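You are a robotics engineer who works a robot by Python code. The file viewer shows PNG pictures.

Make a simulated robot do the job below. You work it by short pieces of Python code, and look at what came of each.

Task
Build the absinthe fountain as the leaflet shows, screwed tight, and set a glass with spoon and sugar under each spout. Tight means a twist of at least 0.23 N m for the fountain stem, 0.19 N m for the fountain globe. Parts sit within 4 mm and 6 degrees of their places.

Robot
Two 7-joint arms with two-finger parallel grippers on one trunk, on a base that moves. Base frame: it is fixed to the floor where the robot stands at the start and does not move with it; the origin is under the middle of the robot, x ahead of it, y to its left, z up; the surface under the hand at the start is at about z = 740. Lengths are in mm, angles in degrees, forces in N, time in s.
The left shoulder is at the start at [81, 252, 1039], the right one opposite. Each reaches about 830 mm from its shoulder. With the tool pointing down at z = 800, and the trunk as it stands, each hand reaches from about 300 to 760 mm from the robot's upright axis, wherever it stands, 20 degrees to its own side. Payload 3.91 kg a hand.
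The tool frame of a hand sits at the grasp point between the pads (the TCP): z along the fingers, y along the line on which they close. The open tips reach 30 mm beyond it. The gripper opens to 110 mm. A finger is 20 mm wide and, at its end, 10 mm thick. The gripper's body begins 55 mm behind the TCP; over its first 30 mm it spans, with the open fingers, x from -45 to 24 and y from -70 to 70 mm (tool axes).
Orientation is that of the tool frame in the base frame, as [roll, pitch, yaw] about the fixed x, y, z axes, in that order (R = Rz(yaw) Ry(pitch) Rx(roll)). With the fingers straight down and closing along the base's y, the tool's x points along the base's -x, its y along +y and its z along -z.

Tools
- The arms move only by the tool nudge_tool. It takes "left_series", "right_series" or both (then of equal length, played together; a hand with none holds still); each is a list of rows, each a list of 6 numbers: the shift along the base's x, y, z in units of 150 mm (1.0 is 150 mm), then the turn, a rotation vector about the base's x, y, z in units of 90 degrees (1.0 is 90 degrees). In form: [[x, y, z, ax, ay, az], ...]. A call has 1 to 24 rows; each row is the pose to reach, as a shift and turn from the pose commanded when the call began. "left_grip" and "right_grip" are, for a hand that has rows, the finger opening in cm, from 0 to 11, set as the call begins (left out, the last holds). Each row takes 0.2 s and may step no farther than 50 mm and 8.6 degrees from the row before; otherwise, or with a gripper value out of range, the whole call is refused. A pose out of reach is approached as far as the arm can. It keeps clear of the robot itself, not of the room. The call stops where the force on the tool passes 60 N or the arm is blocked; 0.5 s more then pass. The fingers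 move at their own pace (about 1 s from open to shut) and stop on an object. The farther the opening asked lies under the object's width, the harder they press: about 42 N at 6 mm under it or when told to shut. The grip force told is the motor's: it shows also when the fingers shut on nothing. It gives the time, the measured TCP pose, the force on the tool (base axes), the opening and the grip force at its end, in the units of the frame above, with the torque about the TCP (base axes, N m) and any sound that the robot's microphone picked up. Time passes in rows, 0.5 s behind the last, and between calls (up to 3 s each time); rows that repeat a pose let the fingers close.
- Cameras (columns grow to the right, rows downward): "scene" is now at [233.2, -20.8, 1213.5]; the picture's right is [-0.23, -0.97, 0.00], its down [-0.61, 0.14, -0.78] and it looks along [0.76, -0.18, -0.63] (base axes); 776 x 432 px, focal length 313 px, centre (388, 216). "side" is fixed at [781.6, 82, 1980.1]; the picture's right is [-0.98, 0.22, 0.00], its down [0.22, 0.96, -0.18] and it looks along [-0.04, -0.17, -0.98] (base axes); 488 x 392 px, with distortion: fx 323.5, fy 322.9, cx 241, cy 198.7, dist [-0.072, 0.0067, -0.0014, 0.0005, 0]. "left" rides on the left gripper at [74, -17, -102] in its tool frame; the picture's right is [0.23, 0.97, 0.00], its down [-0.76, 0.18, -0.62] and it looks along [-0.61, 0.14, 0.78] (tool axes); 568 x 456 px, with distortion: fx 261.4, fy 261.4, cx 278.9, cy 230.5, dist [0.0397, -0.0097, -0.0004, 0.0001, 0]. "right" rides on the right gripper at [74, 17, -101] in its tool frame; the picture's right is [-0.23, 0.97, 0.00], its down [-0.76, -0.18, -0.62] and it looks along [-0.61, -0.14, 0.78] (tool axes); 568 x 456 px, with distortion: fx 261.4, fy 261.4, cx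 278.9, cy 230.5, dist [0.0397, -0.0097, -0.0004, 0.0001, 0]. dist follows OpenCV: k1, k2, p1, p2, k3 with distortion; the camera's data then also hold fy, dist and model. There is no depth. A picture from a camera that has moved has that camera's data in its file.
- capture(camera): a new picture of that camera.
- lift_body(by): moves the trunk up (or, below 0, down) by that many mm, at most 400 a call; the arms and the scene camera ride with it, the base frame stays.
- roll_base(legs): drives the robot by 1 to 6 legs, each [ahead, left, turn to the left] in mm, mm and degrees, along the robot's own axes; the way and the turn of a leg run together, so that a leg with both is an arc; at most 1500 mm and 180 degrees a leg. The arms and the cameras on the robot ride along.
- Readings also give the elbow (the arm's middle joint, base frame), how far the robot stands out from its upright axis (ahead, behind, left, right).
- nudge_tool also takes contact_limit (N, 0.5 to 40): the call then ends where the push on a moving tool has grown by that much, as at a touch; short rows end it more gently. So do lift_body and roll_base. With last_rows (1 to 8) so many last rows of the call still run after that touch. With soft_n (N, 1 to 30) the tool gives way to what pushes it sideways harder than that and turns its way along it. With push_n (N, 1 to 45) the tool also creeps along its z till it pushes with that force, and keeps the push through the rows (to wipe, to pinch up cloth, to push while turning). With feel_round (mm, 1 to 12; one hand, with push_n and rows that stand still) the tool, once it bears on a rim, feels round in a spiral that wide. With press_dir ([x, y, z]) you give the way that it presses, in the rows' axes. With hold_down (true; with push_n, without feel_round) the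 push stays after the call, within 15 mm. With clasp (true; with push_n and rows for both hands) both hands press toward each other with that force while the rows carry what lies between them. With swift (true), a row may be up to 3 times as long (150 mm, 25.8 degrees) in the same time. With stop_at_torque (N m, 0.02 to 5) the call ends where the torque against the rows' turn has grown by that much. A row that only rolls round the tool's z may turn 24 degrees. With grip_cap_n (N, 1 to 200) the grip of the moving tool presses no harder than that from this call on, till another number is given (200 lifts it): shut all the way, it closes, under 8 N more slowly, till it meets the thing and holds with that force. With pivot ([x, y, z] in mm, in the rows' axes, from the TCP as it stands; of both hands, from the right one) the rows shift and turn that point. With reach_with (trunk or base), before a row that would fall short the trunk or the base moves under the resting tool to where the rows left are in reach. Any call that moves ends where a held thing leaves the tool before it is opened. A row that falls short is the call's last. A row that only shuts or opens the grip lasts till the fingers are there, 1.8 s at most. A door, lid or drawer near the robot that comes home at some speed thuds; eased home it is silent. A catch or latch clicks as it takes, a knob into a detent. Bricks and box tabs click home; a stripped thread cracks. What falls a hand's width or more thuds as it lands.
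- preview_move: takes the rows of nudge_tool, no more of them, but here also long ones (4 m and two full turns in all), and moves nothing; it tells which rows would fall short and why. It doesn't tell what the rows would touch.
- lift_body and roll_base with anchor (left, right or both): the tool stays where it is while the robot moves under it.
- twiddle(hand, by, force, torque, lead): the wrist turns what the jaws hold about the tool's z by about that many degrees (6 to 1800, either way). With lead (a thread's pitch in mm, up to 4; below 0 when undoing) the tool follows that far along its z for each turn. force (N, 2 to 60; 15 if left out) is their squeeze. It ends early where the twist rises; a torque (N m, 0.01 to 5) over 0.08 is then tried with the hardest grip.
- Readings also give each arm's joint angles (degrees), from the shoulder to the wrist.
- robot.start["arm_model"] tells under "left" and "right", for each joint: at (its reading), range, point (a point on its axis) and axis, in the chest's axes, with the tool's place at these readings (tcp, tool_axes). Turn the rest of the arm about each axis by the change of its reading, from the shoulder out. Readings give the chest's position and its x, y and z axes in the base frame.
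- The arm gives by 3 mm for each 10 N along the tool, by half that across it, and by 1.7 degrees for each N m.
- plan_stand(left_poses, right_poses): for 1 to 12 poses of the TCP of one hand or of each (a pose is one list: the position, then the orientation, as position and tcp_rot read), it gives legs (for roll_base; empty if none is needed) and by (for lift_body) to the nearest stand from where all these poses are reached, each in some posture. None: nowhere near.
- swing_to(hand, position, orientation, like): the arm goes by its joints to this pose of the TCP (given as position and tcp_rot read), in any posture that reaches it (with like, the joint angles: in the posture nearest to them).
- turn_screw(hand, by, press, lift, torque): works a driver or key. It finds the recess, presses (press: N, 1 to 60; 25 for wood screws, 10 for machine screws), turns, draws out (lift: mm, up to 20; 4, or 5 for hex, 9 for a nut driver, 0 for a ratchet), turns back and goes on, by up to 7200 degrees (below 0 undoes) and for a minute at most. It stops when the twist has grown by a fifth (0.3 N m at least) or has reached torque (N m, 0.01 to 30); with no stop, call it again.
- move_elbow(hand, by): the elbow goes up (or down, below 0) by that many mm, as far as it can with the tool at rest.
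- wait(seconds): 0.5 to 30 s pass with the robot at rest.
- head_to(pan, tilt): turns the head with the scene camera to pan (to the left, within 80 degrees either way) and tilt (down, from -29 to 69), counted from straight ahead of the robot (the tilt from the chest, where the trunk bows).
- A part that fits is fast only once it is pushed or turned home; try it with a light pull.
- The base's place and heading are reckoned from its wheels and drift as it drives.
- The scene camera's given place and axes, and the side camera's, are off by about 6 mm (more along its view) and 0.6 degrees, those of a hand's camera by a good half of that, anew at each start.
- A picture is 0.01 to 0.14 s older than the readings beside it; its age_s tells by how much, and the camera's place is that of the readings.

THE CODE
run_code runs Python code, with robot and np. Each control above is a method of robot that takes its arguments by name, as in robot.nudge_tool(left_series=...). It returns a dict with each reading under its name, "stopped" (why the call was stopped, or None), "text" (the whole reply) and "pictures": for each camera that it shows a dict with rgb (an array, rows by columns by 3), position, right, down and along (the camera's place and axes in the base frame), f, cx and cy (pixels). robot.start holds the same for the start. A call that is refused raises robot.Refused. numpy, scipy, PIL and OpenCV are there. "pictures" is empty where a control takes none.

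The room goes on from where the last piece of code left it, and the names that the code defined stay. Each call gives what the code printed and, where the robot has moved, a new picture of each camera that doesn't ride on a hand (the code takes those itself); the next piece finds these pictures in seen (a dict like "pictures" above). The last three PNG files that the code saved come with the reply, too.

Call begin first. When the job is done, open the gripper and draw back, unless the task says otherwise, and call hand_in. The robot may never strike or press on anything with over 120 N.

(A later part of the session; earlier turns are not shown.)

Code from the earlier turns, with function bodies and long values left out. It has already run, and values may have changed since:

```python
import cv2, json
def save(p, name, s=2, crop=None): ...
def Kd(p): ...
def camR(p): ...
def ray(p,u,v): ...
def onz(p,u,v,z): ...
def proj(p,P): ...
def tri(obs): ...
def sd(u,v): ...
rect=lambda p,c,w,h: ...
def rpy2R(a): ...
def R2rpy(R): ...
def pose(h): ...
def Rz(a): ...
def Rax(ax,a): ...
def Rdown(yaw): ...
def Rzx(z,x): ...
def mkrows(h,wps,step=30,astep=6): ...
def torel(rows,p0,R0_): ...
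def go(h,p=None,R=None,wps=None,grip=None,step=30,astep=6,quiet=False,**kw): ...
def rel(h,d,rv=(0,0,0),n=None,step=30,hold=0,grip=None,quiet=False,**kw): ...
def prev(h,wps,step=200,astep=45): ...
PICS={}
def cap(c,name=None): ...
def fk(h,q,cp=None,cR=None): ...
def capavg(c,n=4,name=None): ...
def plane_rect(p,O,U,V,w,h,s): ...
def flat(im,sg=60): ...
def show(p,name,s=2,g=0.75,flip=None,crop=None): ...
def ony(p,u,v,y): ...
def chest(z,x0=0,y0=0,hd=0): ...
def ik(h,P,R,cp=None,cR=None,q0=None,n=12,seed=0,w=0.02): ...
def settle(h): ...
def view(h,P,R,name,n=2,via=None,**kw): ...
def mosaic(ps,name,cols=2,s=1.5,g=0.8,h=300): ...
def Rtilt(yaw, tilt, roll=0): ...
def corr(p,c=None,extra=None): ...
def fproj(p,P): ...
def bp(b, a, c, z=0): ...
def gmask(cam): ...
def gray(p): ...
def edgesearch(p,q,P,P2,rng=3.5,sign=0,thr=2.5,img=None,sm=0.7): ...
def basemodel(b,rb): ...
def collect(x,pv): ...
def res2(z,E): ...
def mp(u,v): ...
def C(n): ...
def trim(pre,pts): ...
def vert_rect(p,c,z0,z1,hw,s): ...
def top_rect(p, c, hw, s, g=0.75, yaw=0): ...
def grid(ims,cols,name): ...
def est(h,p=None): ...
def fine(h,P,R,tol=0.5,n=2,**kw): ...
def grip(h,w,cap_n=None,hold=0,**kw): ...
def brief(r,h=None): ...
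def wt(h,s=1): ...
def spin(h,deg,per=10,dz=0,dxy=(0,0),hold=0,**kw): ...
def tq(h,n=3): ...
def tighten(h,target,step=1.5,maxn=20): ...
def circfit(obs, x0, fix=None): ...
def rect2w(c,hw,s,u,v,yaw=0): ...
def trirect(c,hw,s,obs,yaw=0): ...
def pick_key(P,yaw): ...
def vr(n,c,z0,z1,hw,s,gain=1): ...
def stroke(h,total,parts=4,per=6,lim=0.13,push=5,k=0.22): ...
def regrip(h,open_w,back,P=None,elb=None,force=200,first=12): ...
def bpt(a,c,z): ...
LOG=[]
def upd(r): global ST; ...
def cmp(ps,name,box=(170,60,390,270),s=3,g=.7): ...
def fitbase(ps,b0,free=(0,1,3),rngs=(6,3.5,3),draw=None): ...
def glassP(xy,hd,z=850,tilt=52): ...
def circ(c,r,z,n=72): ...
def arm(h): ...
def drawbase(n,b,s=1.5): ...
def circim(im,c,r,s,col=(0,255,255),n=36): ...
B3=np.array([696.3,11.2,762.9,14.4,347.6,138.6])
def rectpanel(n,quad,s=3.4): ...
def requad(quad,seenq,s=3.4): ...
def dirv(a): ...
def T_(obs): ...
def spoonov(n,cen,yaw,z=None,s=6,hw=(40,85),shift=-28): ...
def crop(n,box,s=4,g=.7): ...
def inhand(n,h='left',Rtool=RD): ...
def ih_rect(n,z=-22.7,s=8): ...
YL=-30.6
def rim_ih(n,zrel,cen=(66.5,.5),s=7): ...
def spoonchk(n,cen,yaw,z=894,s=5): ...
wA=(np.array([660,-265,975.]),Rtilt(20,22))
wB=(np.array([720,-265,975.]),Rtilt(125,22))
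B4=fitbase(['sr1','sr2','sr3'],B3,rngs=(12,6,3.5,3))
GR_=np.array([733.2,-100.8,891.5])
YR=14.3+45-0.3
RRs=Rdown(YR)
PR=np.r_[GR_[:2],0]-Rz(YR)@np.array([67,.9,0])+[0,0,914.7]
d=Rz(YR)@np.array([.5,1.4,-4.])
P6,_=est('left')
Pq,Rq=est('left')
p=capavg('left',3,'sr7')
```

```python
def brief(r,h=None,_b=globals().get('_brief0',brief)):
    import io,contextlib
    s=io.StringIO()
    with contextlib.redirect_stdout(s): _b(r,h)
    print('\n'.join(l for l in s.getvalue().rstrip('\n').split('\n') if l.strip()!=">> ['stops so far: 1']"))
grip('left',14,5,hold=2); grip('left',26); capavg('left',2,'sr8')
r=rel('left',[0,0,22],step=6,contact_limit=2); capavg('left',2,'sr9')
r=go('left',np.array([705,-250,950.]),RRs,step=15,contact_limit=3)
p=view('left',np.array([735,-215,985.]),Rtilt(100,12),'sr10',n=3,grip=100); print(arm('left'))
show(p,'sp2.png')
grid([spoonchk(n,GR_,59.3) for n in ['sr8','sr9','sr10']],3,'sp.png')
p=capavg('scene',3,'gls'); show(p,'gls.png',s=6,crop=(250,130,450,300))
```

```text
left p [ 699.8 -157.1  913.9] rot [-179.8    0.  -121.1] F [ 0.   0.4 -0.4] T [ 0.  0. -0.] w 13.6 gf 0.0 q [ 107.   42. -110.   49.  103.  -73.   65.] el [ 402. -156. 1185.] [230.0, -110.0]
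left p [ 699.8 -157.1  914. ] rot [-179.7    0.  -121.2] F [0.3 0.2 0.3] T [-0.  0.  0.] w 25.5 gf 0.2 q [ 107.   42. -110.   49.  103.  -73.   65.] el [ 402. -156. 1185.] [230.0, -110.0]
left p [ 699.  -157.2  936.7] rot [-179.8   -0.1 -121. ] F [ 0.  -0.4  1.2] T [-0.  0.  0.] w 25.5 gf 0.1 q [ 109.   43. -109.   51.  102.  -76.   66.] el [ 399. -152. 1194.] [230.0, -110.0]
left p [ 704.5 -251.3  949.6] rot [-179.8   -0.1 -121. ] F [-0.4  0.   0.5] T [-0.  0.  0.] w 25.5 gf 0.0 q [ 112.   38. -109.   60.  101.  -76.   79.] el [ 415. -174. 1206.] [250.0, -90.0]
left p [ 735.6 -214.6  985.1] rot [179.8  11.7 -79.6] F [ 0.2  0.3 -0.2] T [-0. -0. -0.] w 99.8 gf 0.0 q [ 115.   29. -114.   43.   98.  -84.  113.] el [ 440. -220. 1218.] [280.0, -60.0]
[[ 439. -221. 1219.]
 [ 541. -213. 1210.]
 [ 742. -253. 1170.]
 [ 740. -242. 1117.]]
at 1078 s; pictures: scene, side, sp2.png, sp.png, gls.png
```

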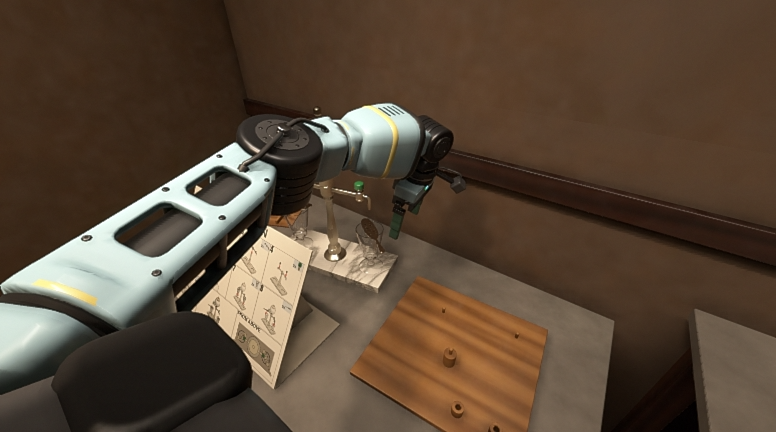

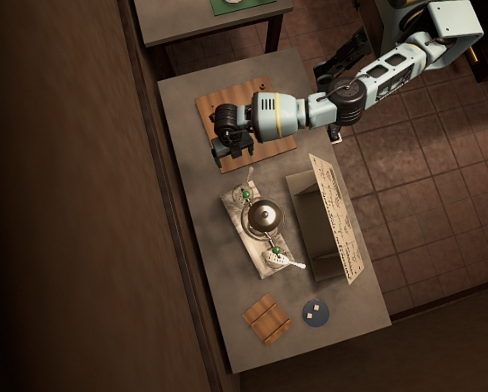

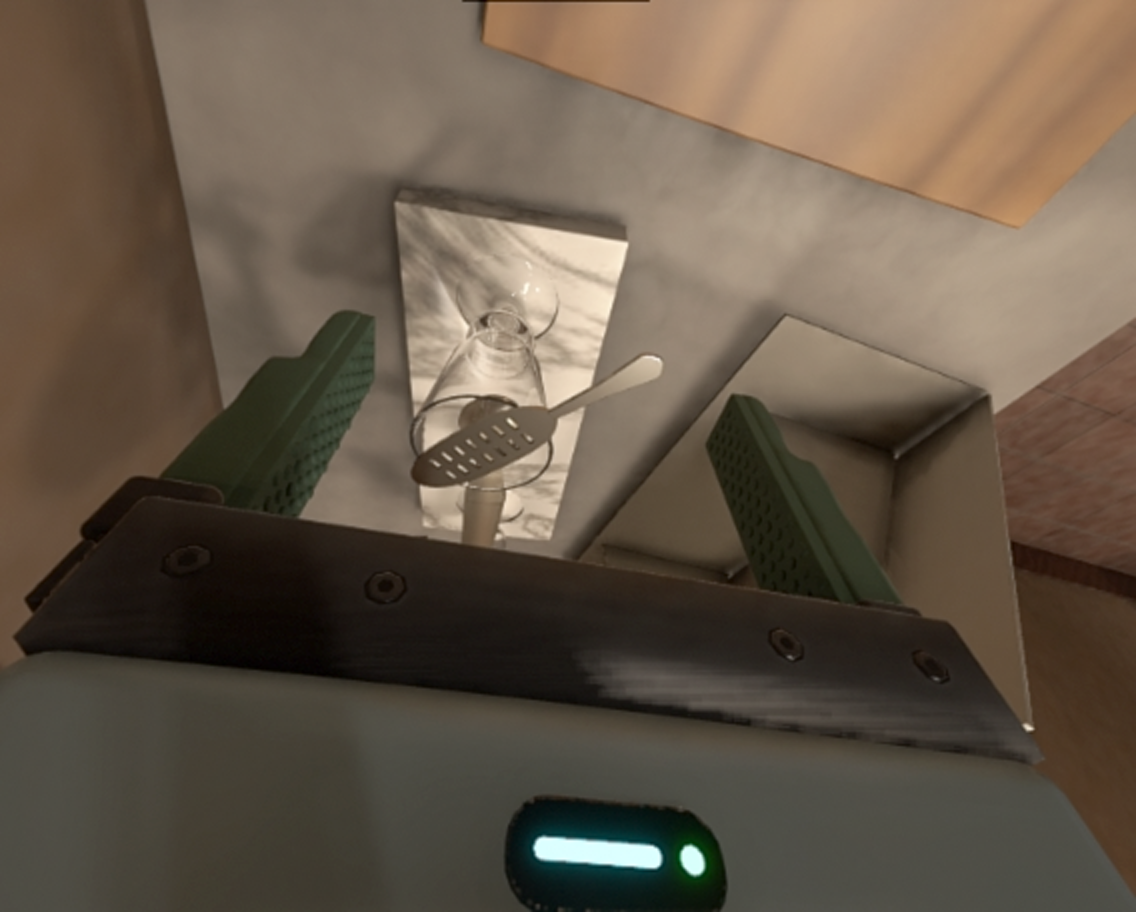

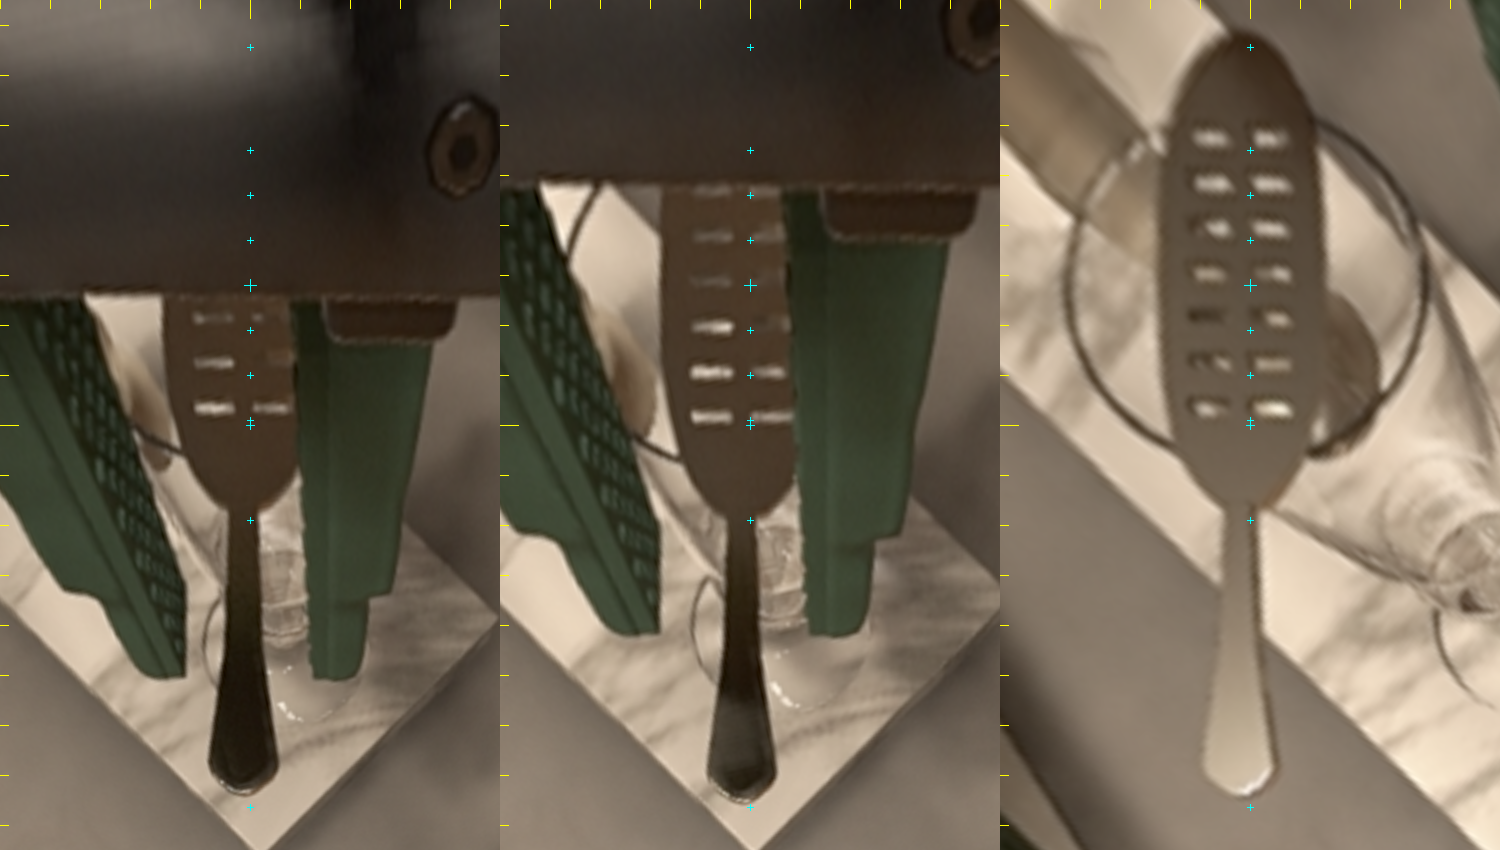

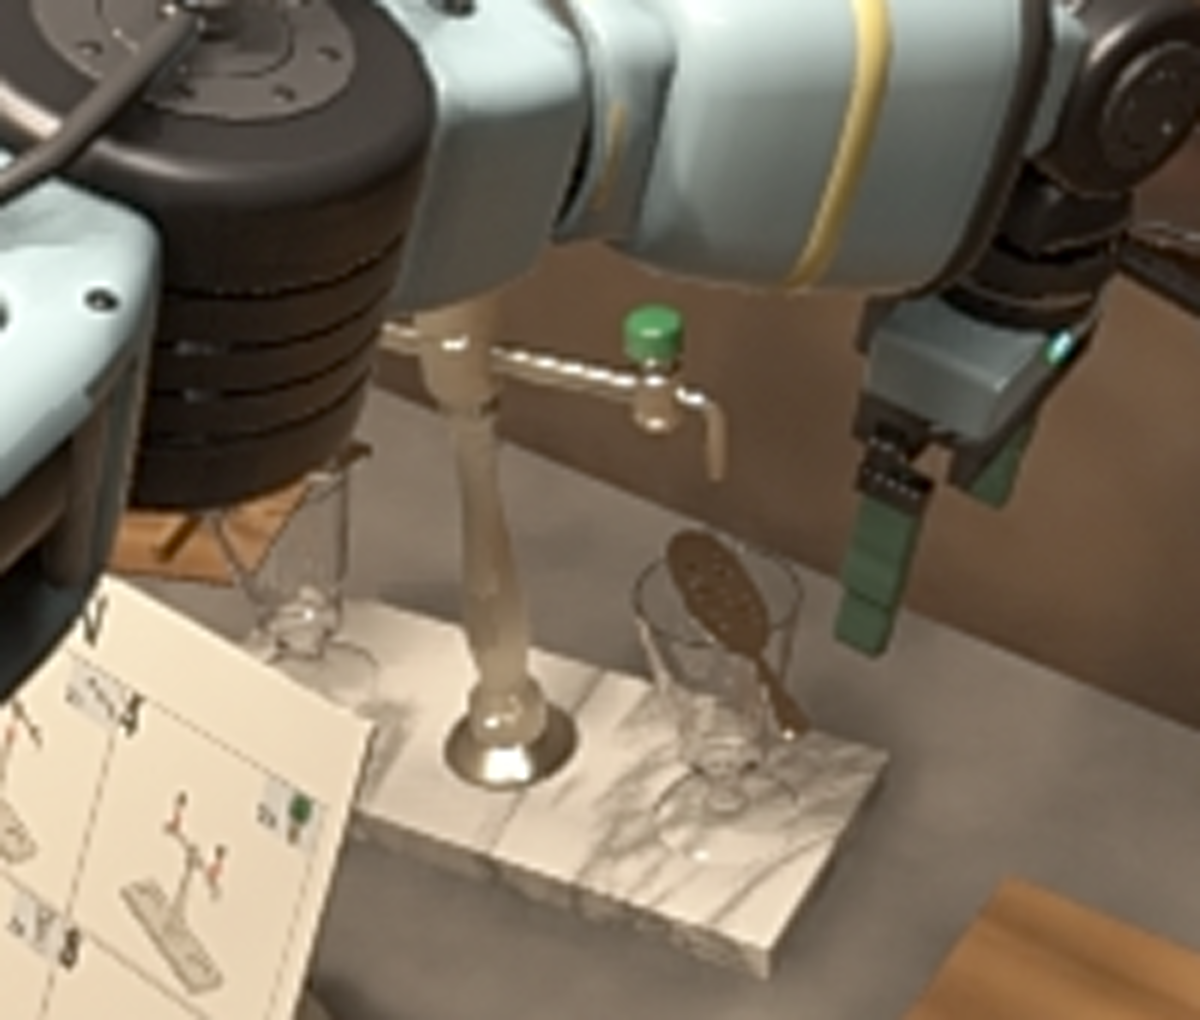

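```python
wps=[((700,-290,1040),Rtilt(60,5)),((560,-270,1090),Rtilt(0,10))]
prev('left',wps,step=60,astep=15)
go('left',wps=wps,step=25,astep=6); print(arm('left'))
r=upd(robot.head_to(pan=10,tilt=42))
r=upd(robot.roll_base(legs=[[-215,0,0],[0,590,0]])); print(r['stopped'], r['robot x, y, heading']); brief(r,'left')
```

```text
every row is in reach
left p [ 558.2 -270.8 1089.6] rot [-180.    10.4 -179.9] F [ 0.2 -0.7 -0.8] T [0. 0. 0.] w 99.8 gf 0.0 q [ 134.   64. -108.  112.   94.  -84.   47.] el [ 292.  -70. 1267.] [220.0, -120.0]
[[ 291.  -68. 1267.]
 [ 380. -118. 1275.]
 [ 524. -269. 1278.]
 [ 534. -269. 1224.]]
None [-120.2, -27.9, 0.3]
left p [ 349.   310.7 1089.5] rot [ 180.    10.3 -179.5] F [ 0.7 -1.6 -0.7] T [ 0.  0. -0.] w 99.8 gf 0.0 q [ 134.   64. -108.  112.   94.  -84.   47.] el [  78.  512. 1269.]
at 1090 s; pictures: scene, side
```

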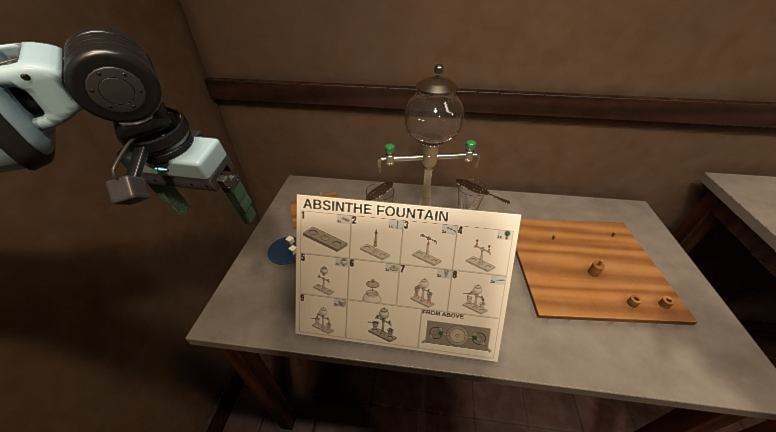

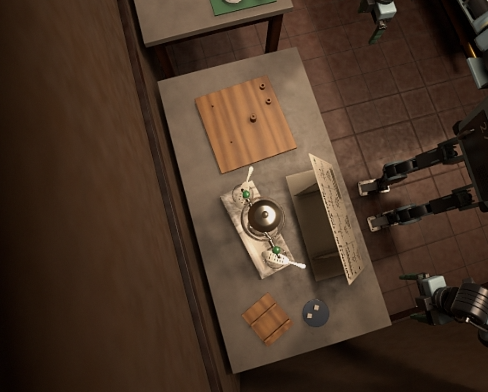

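```python
r=upd(robot.roll_base(legs=[[283,0,0]])); print(r['stopped'], r['robot x, y, heading']); brief(r,'left')
p=view('left',np.array([680,245,980.]),Rtilt(-95,15),'su0',n=3,via=[((660,320,1040),Rtilt(-50,12))]); print(arm('left'))
B5=fitbase(['su0'],B3,rngs=(12,6,3.5,3))
dB=B5[:2]-np.array([697.8,3.0]); print(dB)
CM=np.r_[np.array([568.8,346.1])+dB,762]
p=view('left',np.r_[CM[:2]+[25,15],850.],Rtilt(-110,15),'su1',n=3,via=[((630,360,950),Rtilt(-100,15))]); print(arm('left'))
p=view('left',np.r_[CM[:2]+[15,10],850.],Rtilt(-25,12),'su2',n=3); print(arm('left'))
grid([top_rect(C(n),CM,45,8) for n in ['su1','su2']],2,'sp.png'); show(PICS['su1'],'a.png'); show(PICS['su2'],'b.png')
```

```text
None [162.7, -30.6, 0.2]
left p [ 628.   312.4 1089.1] rot [-180.    10.2 -179.4] F [ 0.2  1.2 -1. ] T [0. 0. 0.] w 99.8 gf 0.1 q [ 134.   64. -108.  112.   94.  -84.   47.] el [ 361.  514. 1268.]
left p [679.8 246.  980. ] rot [-179.9   15.1   84.9] F [-1.6  0.3 -0.5] T [ 0. -0.  0.] w 99.8 gf 0.1 q [ 115.   51. -104.   92.  106.  -72.  -58.] el [ 434.  464. 1217.] [110.0, -240.0]
[[ 434.  467. 1218.]
 [ 527.  428. 1202.]
 [ 685.  296. 1164.]
 [ 684.  282. 1111.]]
base [702.6  13.3 762.9  14.5] n 127 med 0.14
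[ 4.8 10.3]
left p [599.8 369.9 850.9] rot [-179.9   15.2   69.9] F [-0.4 -0.4 -0.4] T [-0.  0. -0.] w 99.8 gf 0.0 q [ 102.   66. -110.   93.  102.  -63.  -90.] el [ 359.  517. 1170.] [80.0, -270.0]
[[ 359.  519. 1171.]
 [ 450.  505. 1125.]
 [ 616.  417. 1033.]
 [ 611.  404.  980.]]
left p [588.2 367.2 849.6] rot [179.7  12.1 155.1] F [ 0.1  0.  -0.1] T [ 0.  0. -0.] w 99.8 gf 0.0 q [ 102.   73. -112.  110.   73.  -52.   17.] el [ 324.  537. 1174.] [190.0, -150.0]
[[ 323.  536. 1176.]
 [ 408.  503. 1127.]
 [ 552.  383. 1035.]
 [ 562.  379.  981.]]
at 1101 s; pictures: scene, side, sp.png, a.png, b.png
```

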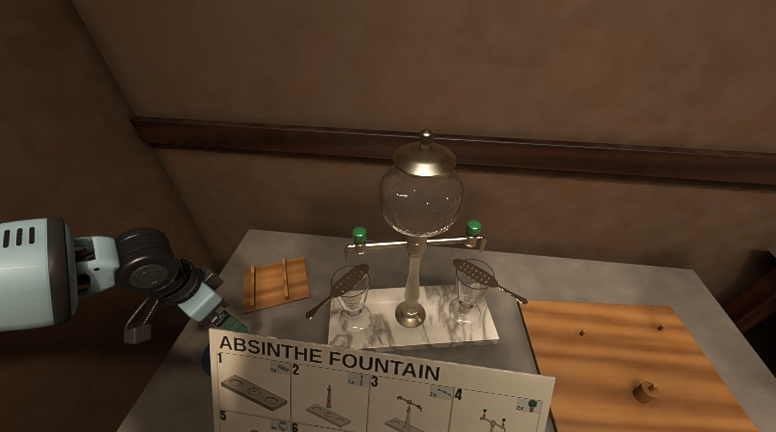

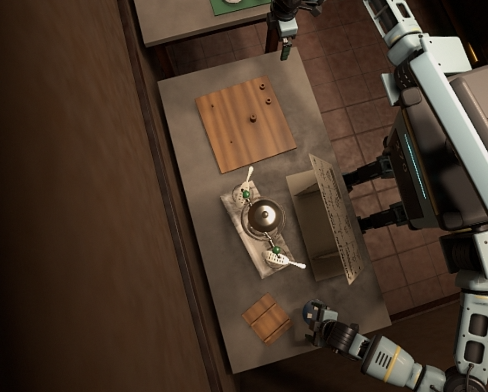

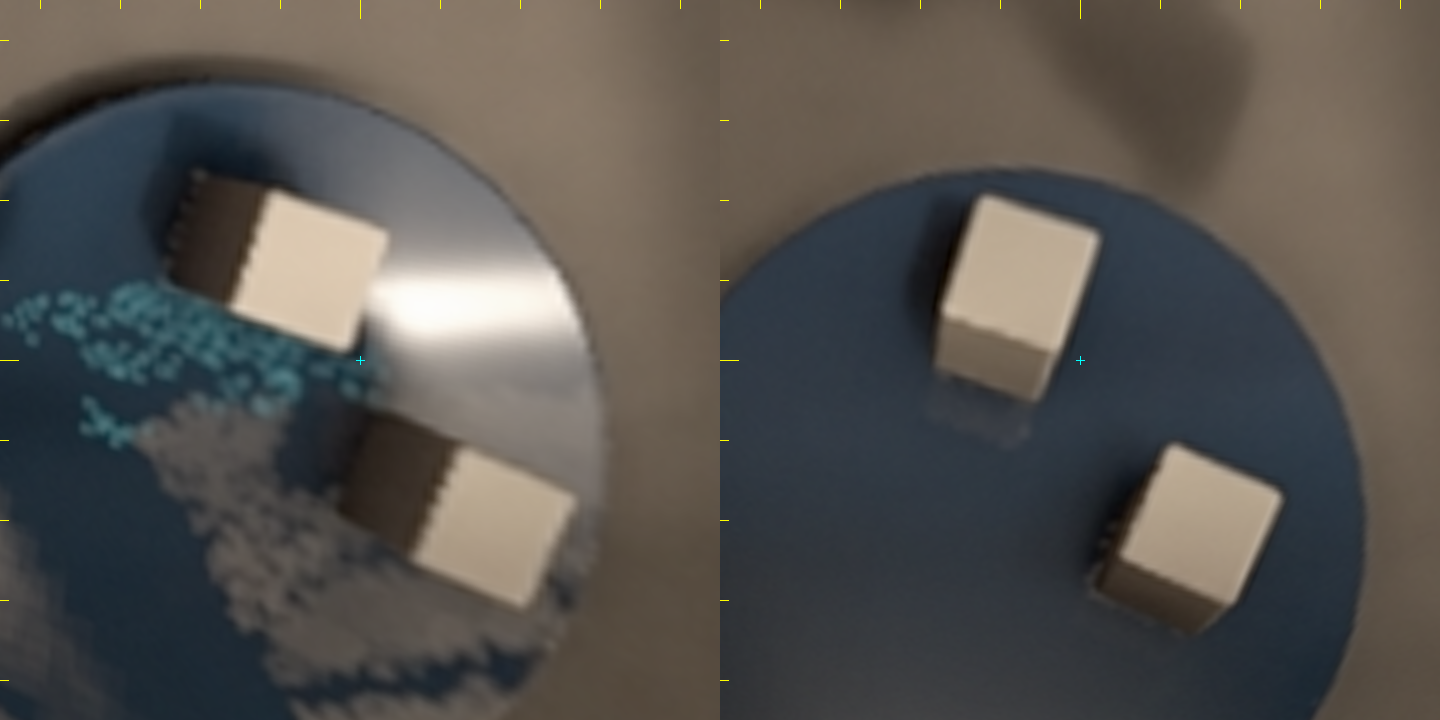

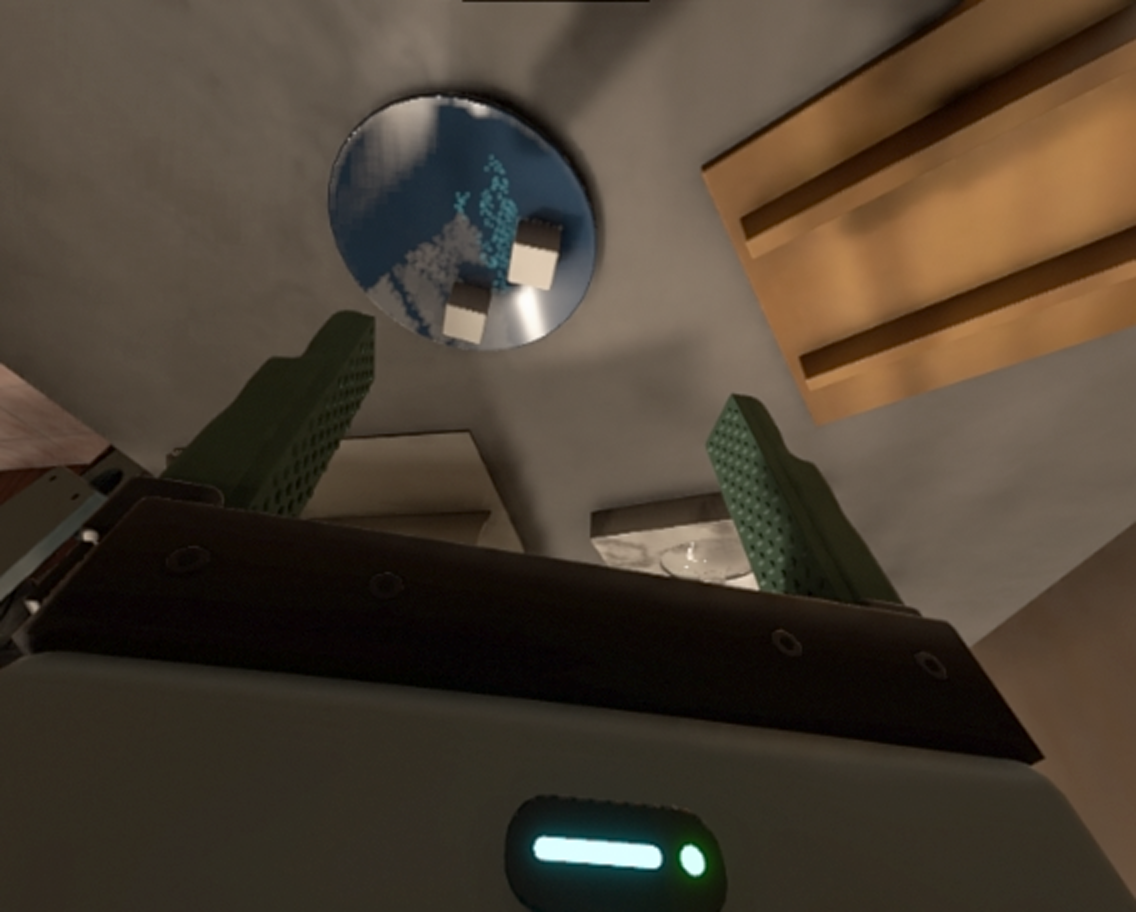

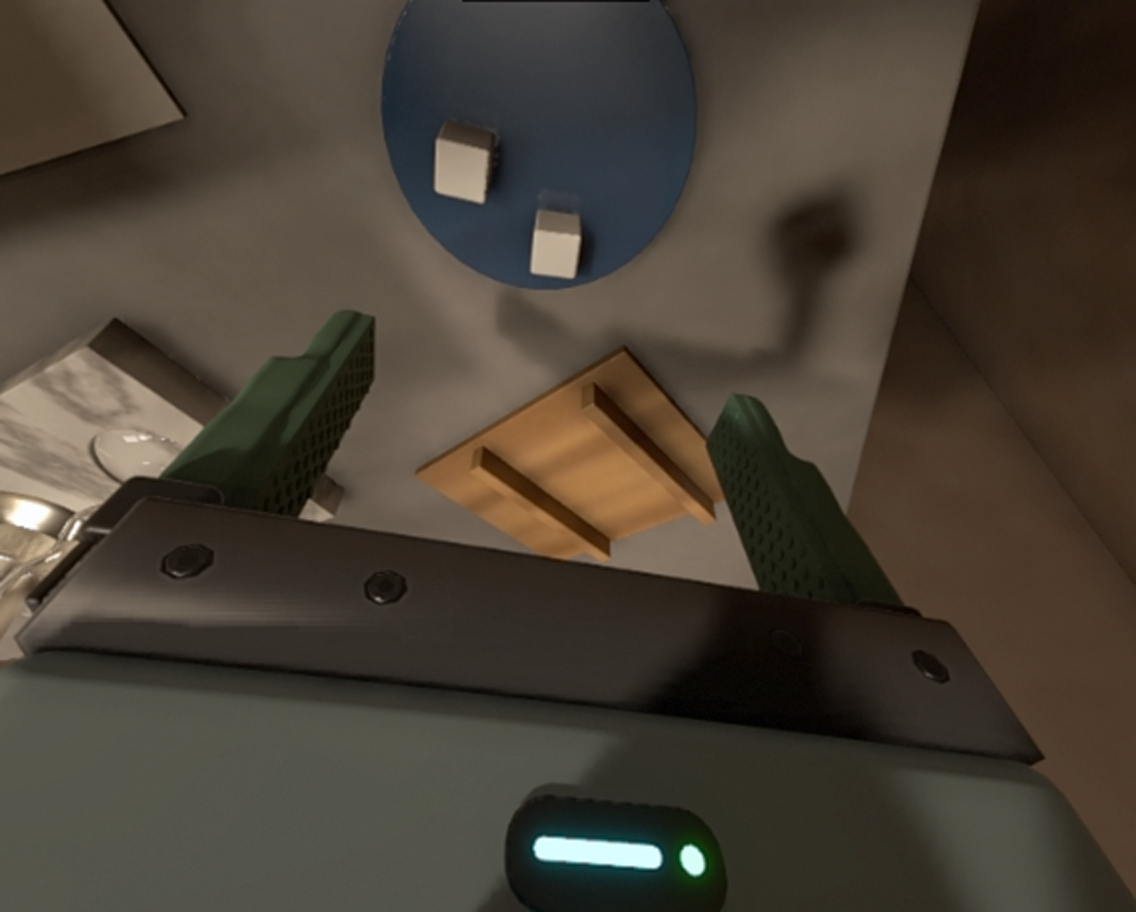

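```python
def cube(o1,o2,n1='su1',n2='su2',c=None,hw=45,s=8):
    c=CM if c is None else c
    P=np.array([trirect(c,hw,s,[(n1,*a),(n2,*b)])[0] for a,b in zip(o1,o2)])
    e=np.roll(P,-1,0)-P; ang=np.degrees(np.arctan2(e[:,1],e[:,0]))%90
    print(P.mean(0),'z',P[:,2],'edges',np.linalg.norm(e,axis=1),'ang',ang-90); return P
CB=cube([(270,187),(390,233),(348,353),(228,308)],[(264,191),(381,233),(337,355),(220,313)])
CA=cube([(462,443),(579,494),(526,610),(411,558)],[(450,441),(564,492),(513,607),(398,556)])
print(trirect(CM,45,8,[('su1',163,282),('su2',213,365)]), trirect(CM,45,8,[('su1',338,513),('su2',371,583)]))
GL_=np.r_[bp(B5,119.5,0)[0][:2],891.5]; print(GL_)
grid([spoonchk('su0',GL_,YL)],1,'sp.png')
```

```text
[584.6 363.4 762.3] z [762.  762.7 762.5 762. ] edges [15.6 15.9 15.6 16.1] ang [-21.2 -19.5 -20.6 -19.5]
[553.  341.  763.2] z [763.1 763.2 763.2 763.1] edges [15.6 15.7 15.6 15.7] ang [-23.9 -24.1 -24.2 -24.2]
(array([580.1, 373.1, 746.6]), [0.1, 0.1]) (array([549.7, 351.9, 749.9]), [0.6, 0.6])
[672.7 129.  891.5]
at 1101 s; pictures: sp.png
```

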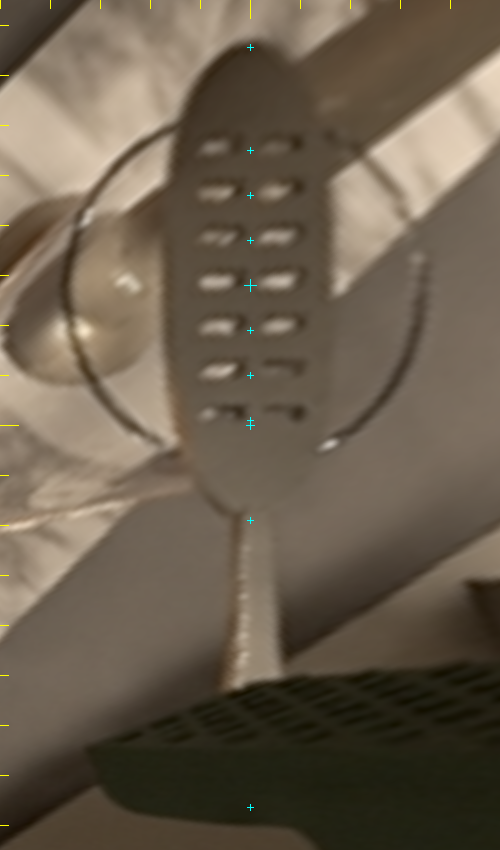

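```python
TI=47; CT=np.array([6.3,0,26.6])
cB=np.array([584.6,363.4,754.7]); HB=-110.2; RB=Rtilt(HB,TI); PB=cB-RB@CT; print(PB)
wps=[((600,385,850),Rtilt(-80,25)),(PB+[0,0,30],RB)]
prev('left',wps+[(PB,RB)],step=60,astep=15)
go('left',wps=wps,step=15,astep=5,grip=34); print(arm('left'))
fine('left',PB+[0,0,25],RB); p=capavg('left',3,'su3')
def cubepts(c,yaw,a=7.9):
    return np.array([np.array(c)+Rz(yaw)@np.array([i*a,j*a,k*a]) for k in (-1,1) for i,j in ((-1,-1),(1,-1),(1,1),(-1,1))])
def cubeov(q,c,yaw,s=7,half=55,cen=None):
    uv=fproj(q,cubepts(c,yaw)); m=np.round(uv.mean(0) if cen is None else cen).astype(int)
    x0,y0=m[0]-half,m[1]-half
    im=cv2.getRectSubPix(q.get('rgbf',q['rgb']).astype(np.float32),(2*half+1,2*half+1),(float(m[0]),float(m[1])))
    im=cv2.resize(im,None,fx=s,fy=s,interpolation=cv2.INTER_CUBIC); im=(255*(np.clip(im,0,255)/255)**.65).astype(np.uint8).copy()
    for u,v in uv: cv2.drawMarker(im,(int((u-x0+.5)*s),int((v-y0+.5)*s)),(0,255,255),cv2.MARKER_CROSS,9,1)
    return im
grid([cubeov(C('su3'),cB,HB)],1,'sp.png'); show(p,'a.png')
```

```text
[589.8 377.6 777.4]
every row is in reach
left p [588.3 378.4 807.3] rot [180.   47.1  69.5] F [ 0.3  0.3 -0.1] T [-0.  0.  0.] w 35.8 gf 0.2 q [  82.   57.  -99.   60.  139.  -78. -127.] el [ 383.  489. 1109.] [50.0, -310.0]
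[[ 383.  490. 1108.]
 [ 467.  515. 1054.]
 [ 639.  507.  936.]
 [ 625.  469.  898.]]
fine left [589.8 377.1 802.5] err [-0.  -0.6  0. ] [ 0.2 -0.1 -0.1]
at 1108 s; pictures: scene, side, sp.png, a.png
```

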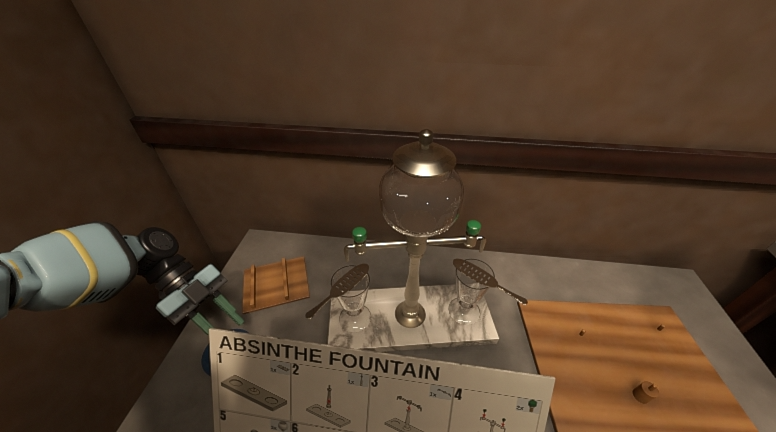

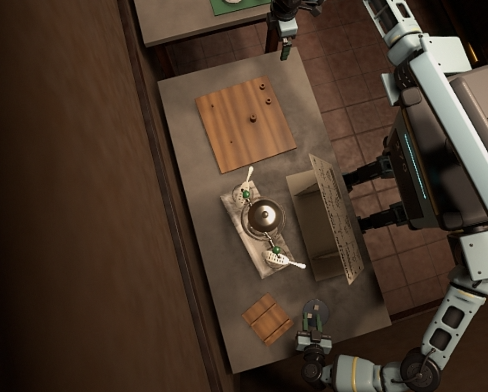

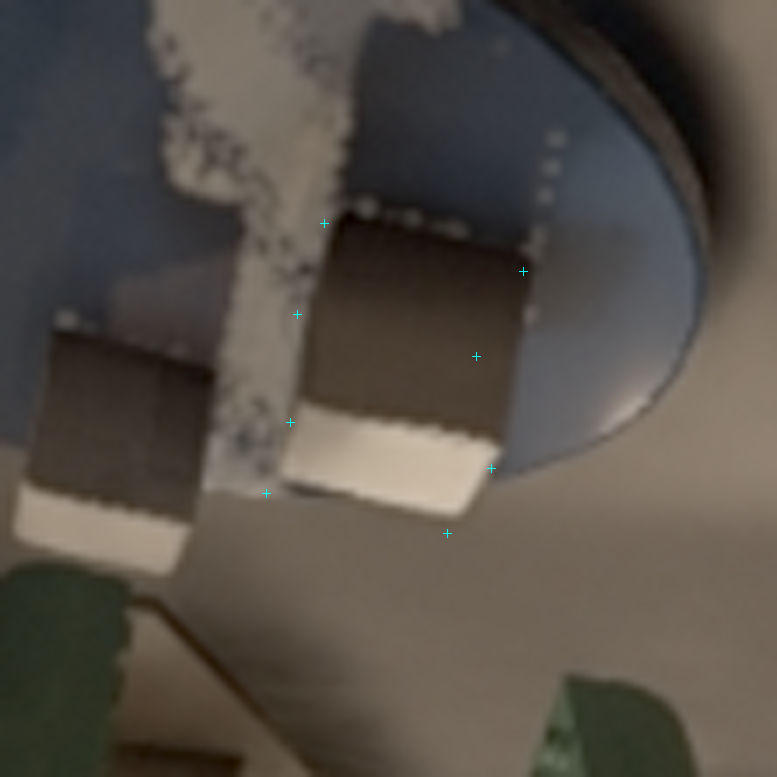

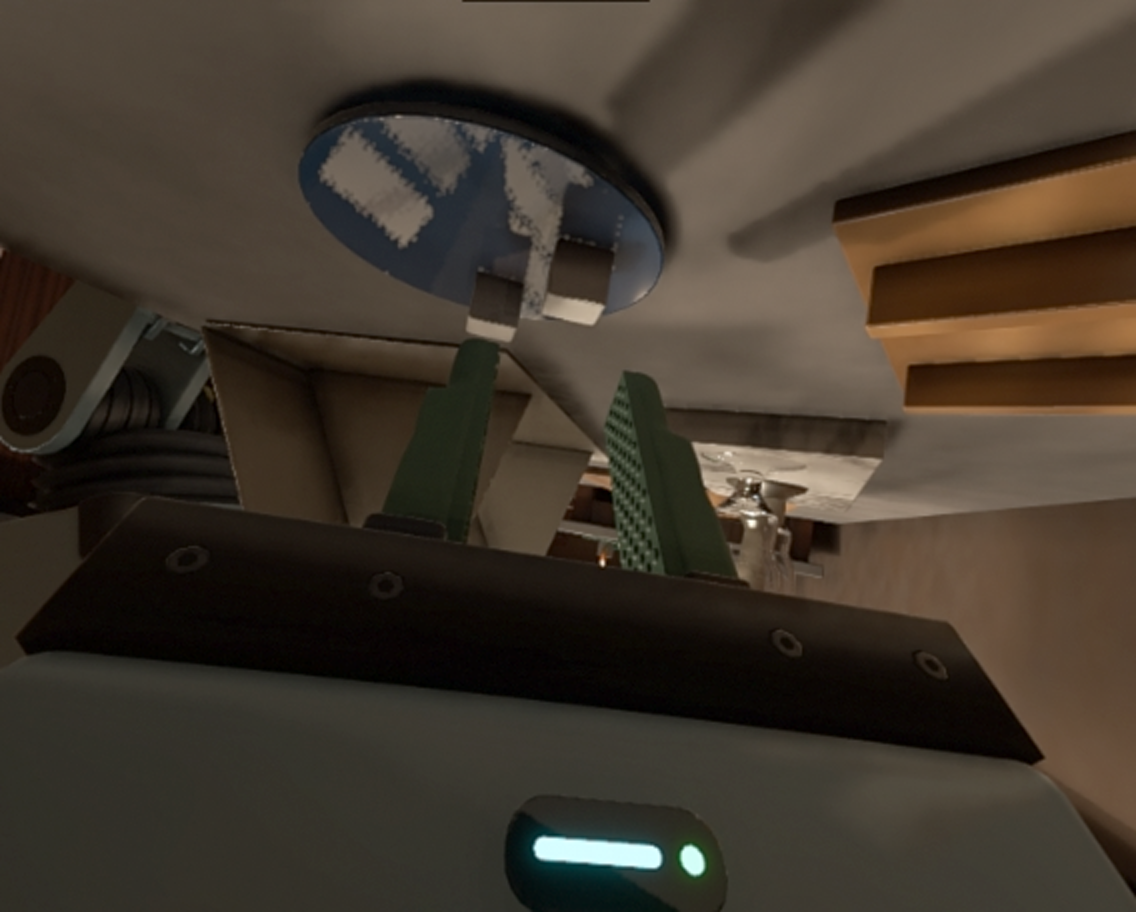

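```python
PB2=PB+0.6*dirv(HB+90)
r=go('left',PB2+[0,0,3],RB,step=4,contact_limit=1.5)
r=rel('left',[0,0,-9],n=14,contact_limit=1.2); Pc,_=est('left'); print('contact',Pc)
capavg('left',2,'su4')
rel('left',[0,0,3],n=3,hold=1); Pq,Rq=est('left'); print(Pq)
p=capavg('left',3,'su5')
def cube_ih(n,ct=CT,dyaw=0,**k):
    R=Rtilt(0,TI); q=inhand(n,Rtool=R); cen=fproj(q,R@CT)[0]
    return cubeov(q,R@np.array(ct),dyaw,cen=cen,**k)
grid([cube_ih('su4'),cube_ih('su5')],2,'sp.png')
```

```text
left p [589.6 378.2 780.5] rot [179.8  47.2  69.5] F [0.2 0.1 0.6] T [-0. -0.  0.] w 33.8 gf 0.0 q [  81.   54. -101.   55.  141.  -78. -130.] el [ 390.  479. 1093.] [40.0, -310.0]
left p [591.5 377.2 774.3] rot [179.8  47.2  69.5] F [ 0.  -0.6 -0.2] T [-0.  0. -0.] w 33.8 gf 0.2 q [  80.   53. -101.   53.  141.  -78. -131.] el [ 394.  477. 1089.] [40.0, -310.0]
STOPPED stopped in row 11 (left hand): the force on the tool changed by as much as was asked; the commanded pose now lies on the row's line, as far along as the tool got
  >> ['stops so far: 1', "stopped in row 11 (left hand): the force on the tool changed by as much as was asked; the commanded pose now lies on the row's line, as far along as the tool got"]
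contact [590.9 378.6 774.5]
left p [589.8 378.6 777.9] rot [179.8  47.2  69.5] F [-0.1  0.   0.1] T [0. 0. 0.] w 33.8 gf 0.0 q [  80.   54. -101.   54.  141.  -78. -131.] el [ 396.  476. 1091.] [40.0, -310.0]
[590.2 378.5 778.2]
at 1113 s; pictures: scene, side, sp.png
```

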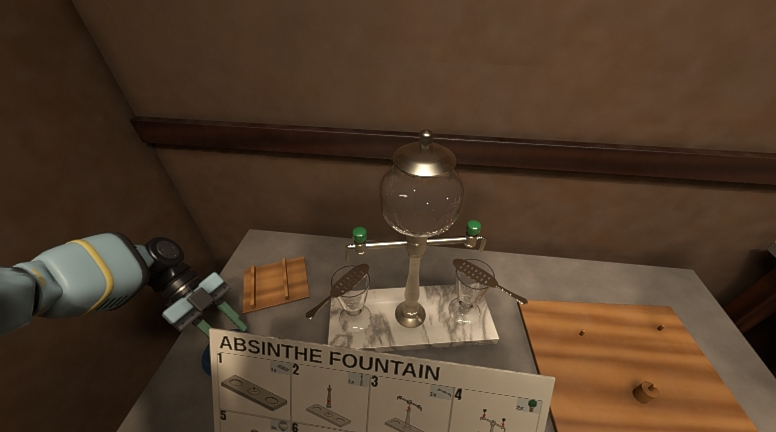

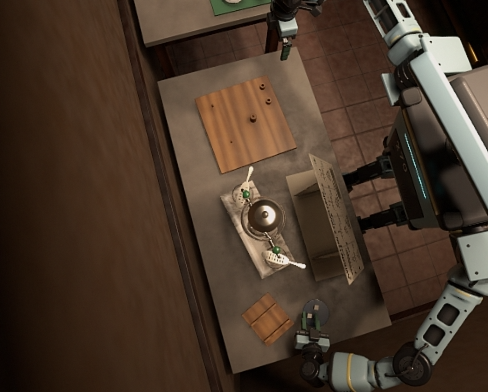

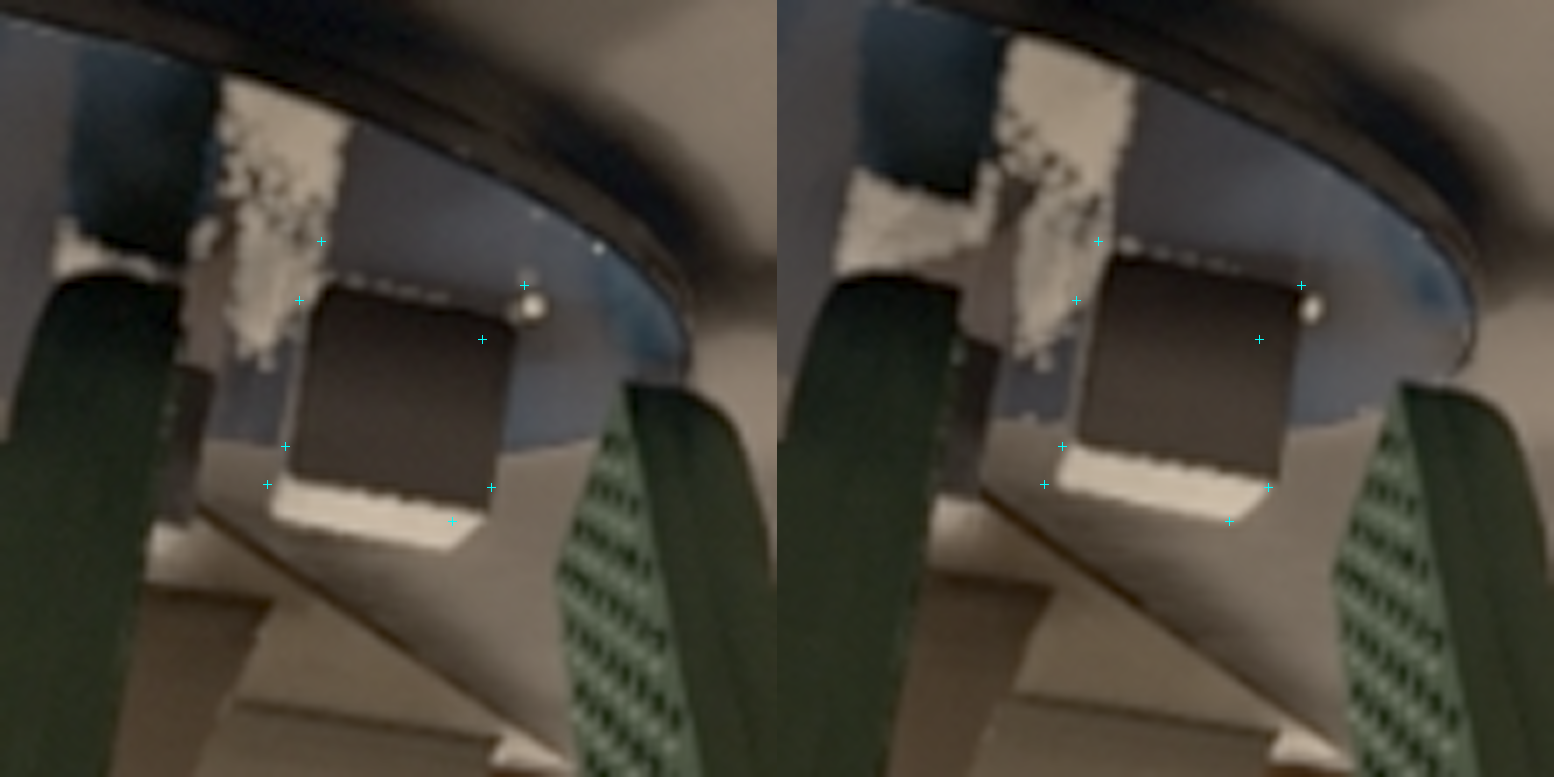

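```python
grip('left',21,5); grip('left',13,5,hold=6); capavg('left',2,'su6'); Pq,Rq=est('left'); print(Pq)
CTB=Rq.T@(cB-Pq); print(CTB)
rel('left',[0,0,20],step=4); capavg('left',3,'su7')
grid([cube_ih('su6'),cube_ih('su7')],2,'sp.png')
```

```text
left p [589.9 378.6 778.1] rot [179.8  47.2  69.5] F [0.  0.8 0.8] T [-0. -0.  0.] w 21.9 gf 0.0 q [  80.   54. -101.   54.  141.  -78. -131.] el [ 396.  476. 1091.] [40.0, -310.0]
left p [589.9 378.7 778.1] rot [179.8  47.2  69.5] F [ 0.6 -0.3 -0.1] T [-0.  0. -0.] w 15.5 gf 3.6 q [  80.   54. -101.   54.  141.  -78. -131.] el [ 396.  476. 1091.] [40.0, -310.0]
[590.3 378.6 778.3]
[ 6.3 -0.1 28. ]
left p [589.5 377.2 797.8] rot [179.8  47.2  69.5] F [ 0.3  0.4 -0.2] T [ 0.  0. -0.] w 15.5 gf 4.1 q [  82.   57. -100.   59.  140.  -78. -128.] el [ 385.  487. 1105.] [50.0, -310.0]
at 1117 s; pictures: scene, side, sp.png
```

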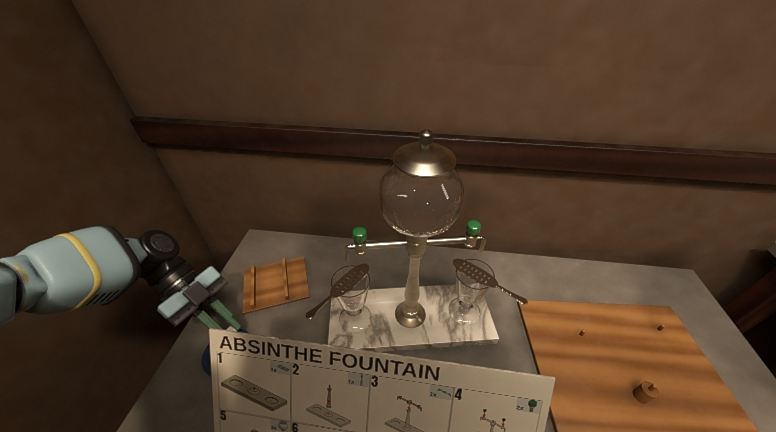

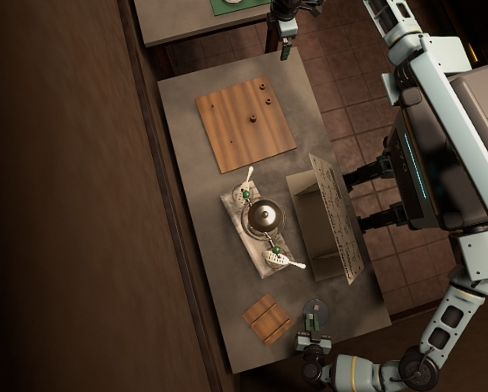

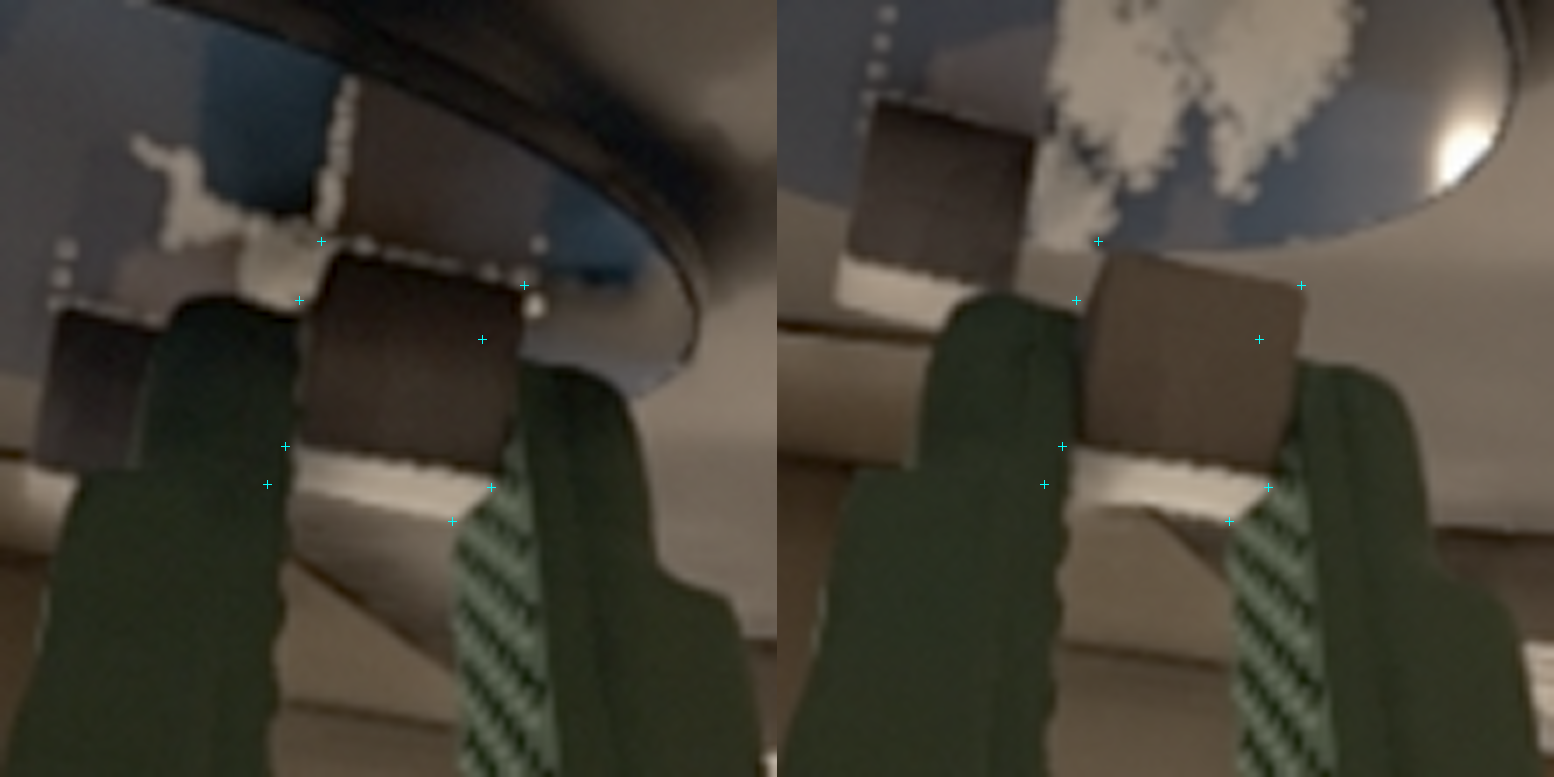

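```python
HP=-120.2; RP=Rtilt(HP,TI)
w1=(np.array([630,360,900.]),Rtilt(-110,40)); w2=(np.array([730,215,975.]),Rtilt(-105,22))
PP=np.r_[GL_[:2],902]-RP@CTB; print(PP)
prev('left',[w1,w2,(PP-70*dirv(HP)+[0,0,12],RP),(PP,RP)],step=60,astep=15)
go('left',wps=[w1,w2],step=18,astep=4); wt('left',.5); p=capavg('left',3,'su8'); print(arm('left'))
fitbase(['su8'],B5); fitbase(['su8','su0'],B5,free=(0,1,2,3))
grid([spoonchk(n,GL_,YL) for n in ['su0','su8']],2,'sp.png'); show(p,'a.png')
```

```text
[681.  142.9 925.7]
every row is in reach
left p [730.5 214.9 975.1] rot [-180.    22.2   75.1] F [ 0.5 -0.4 -0.3] T [0. 0. 0.] w 15.5 gf 3.6 q [ 111.   40. -103.   73.  117.  -74.  -78.] el [ 476.  420. 1204.] [90.0, -260.0]
left p [730.2 215.3 974.9] rot [179.9  22.2  75. ] F [-0.1 -0.6  0. ] T [-0.  0. -0.] w 15.5 gf 3.0 q [ 111.   40. -103.   73.  117.  -74.  -78.] el [ 473.  420. 1203.]
[[ 476.  419. 1204.]
 [ 574.  392. 1189.]
 [ 748.  284. 1151.]
 [ 743.  263. 1100.]]
base [701.7   9.6 762.9  14.4] n 60 med 0.62
base [702.5  13.6 763.7  14.5] n 187 med 0.46
at 1122 s; pictures: scene, side, sp.png, a.png
```

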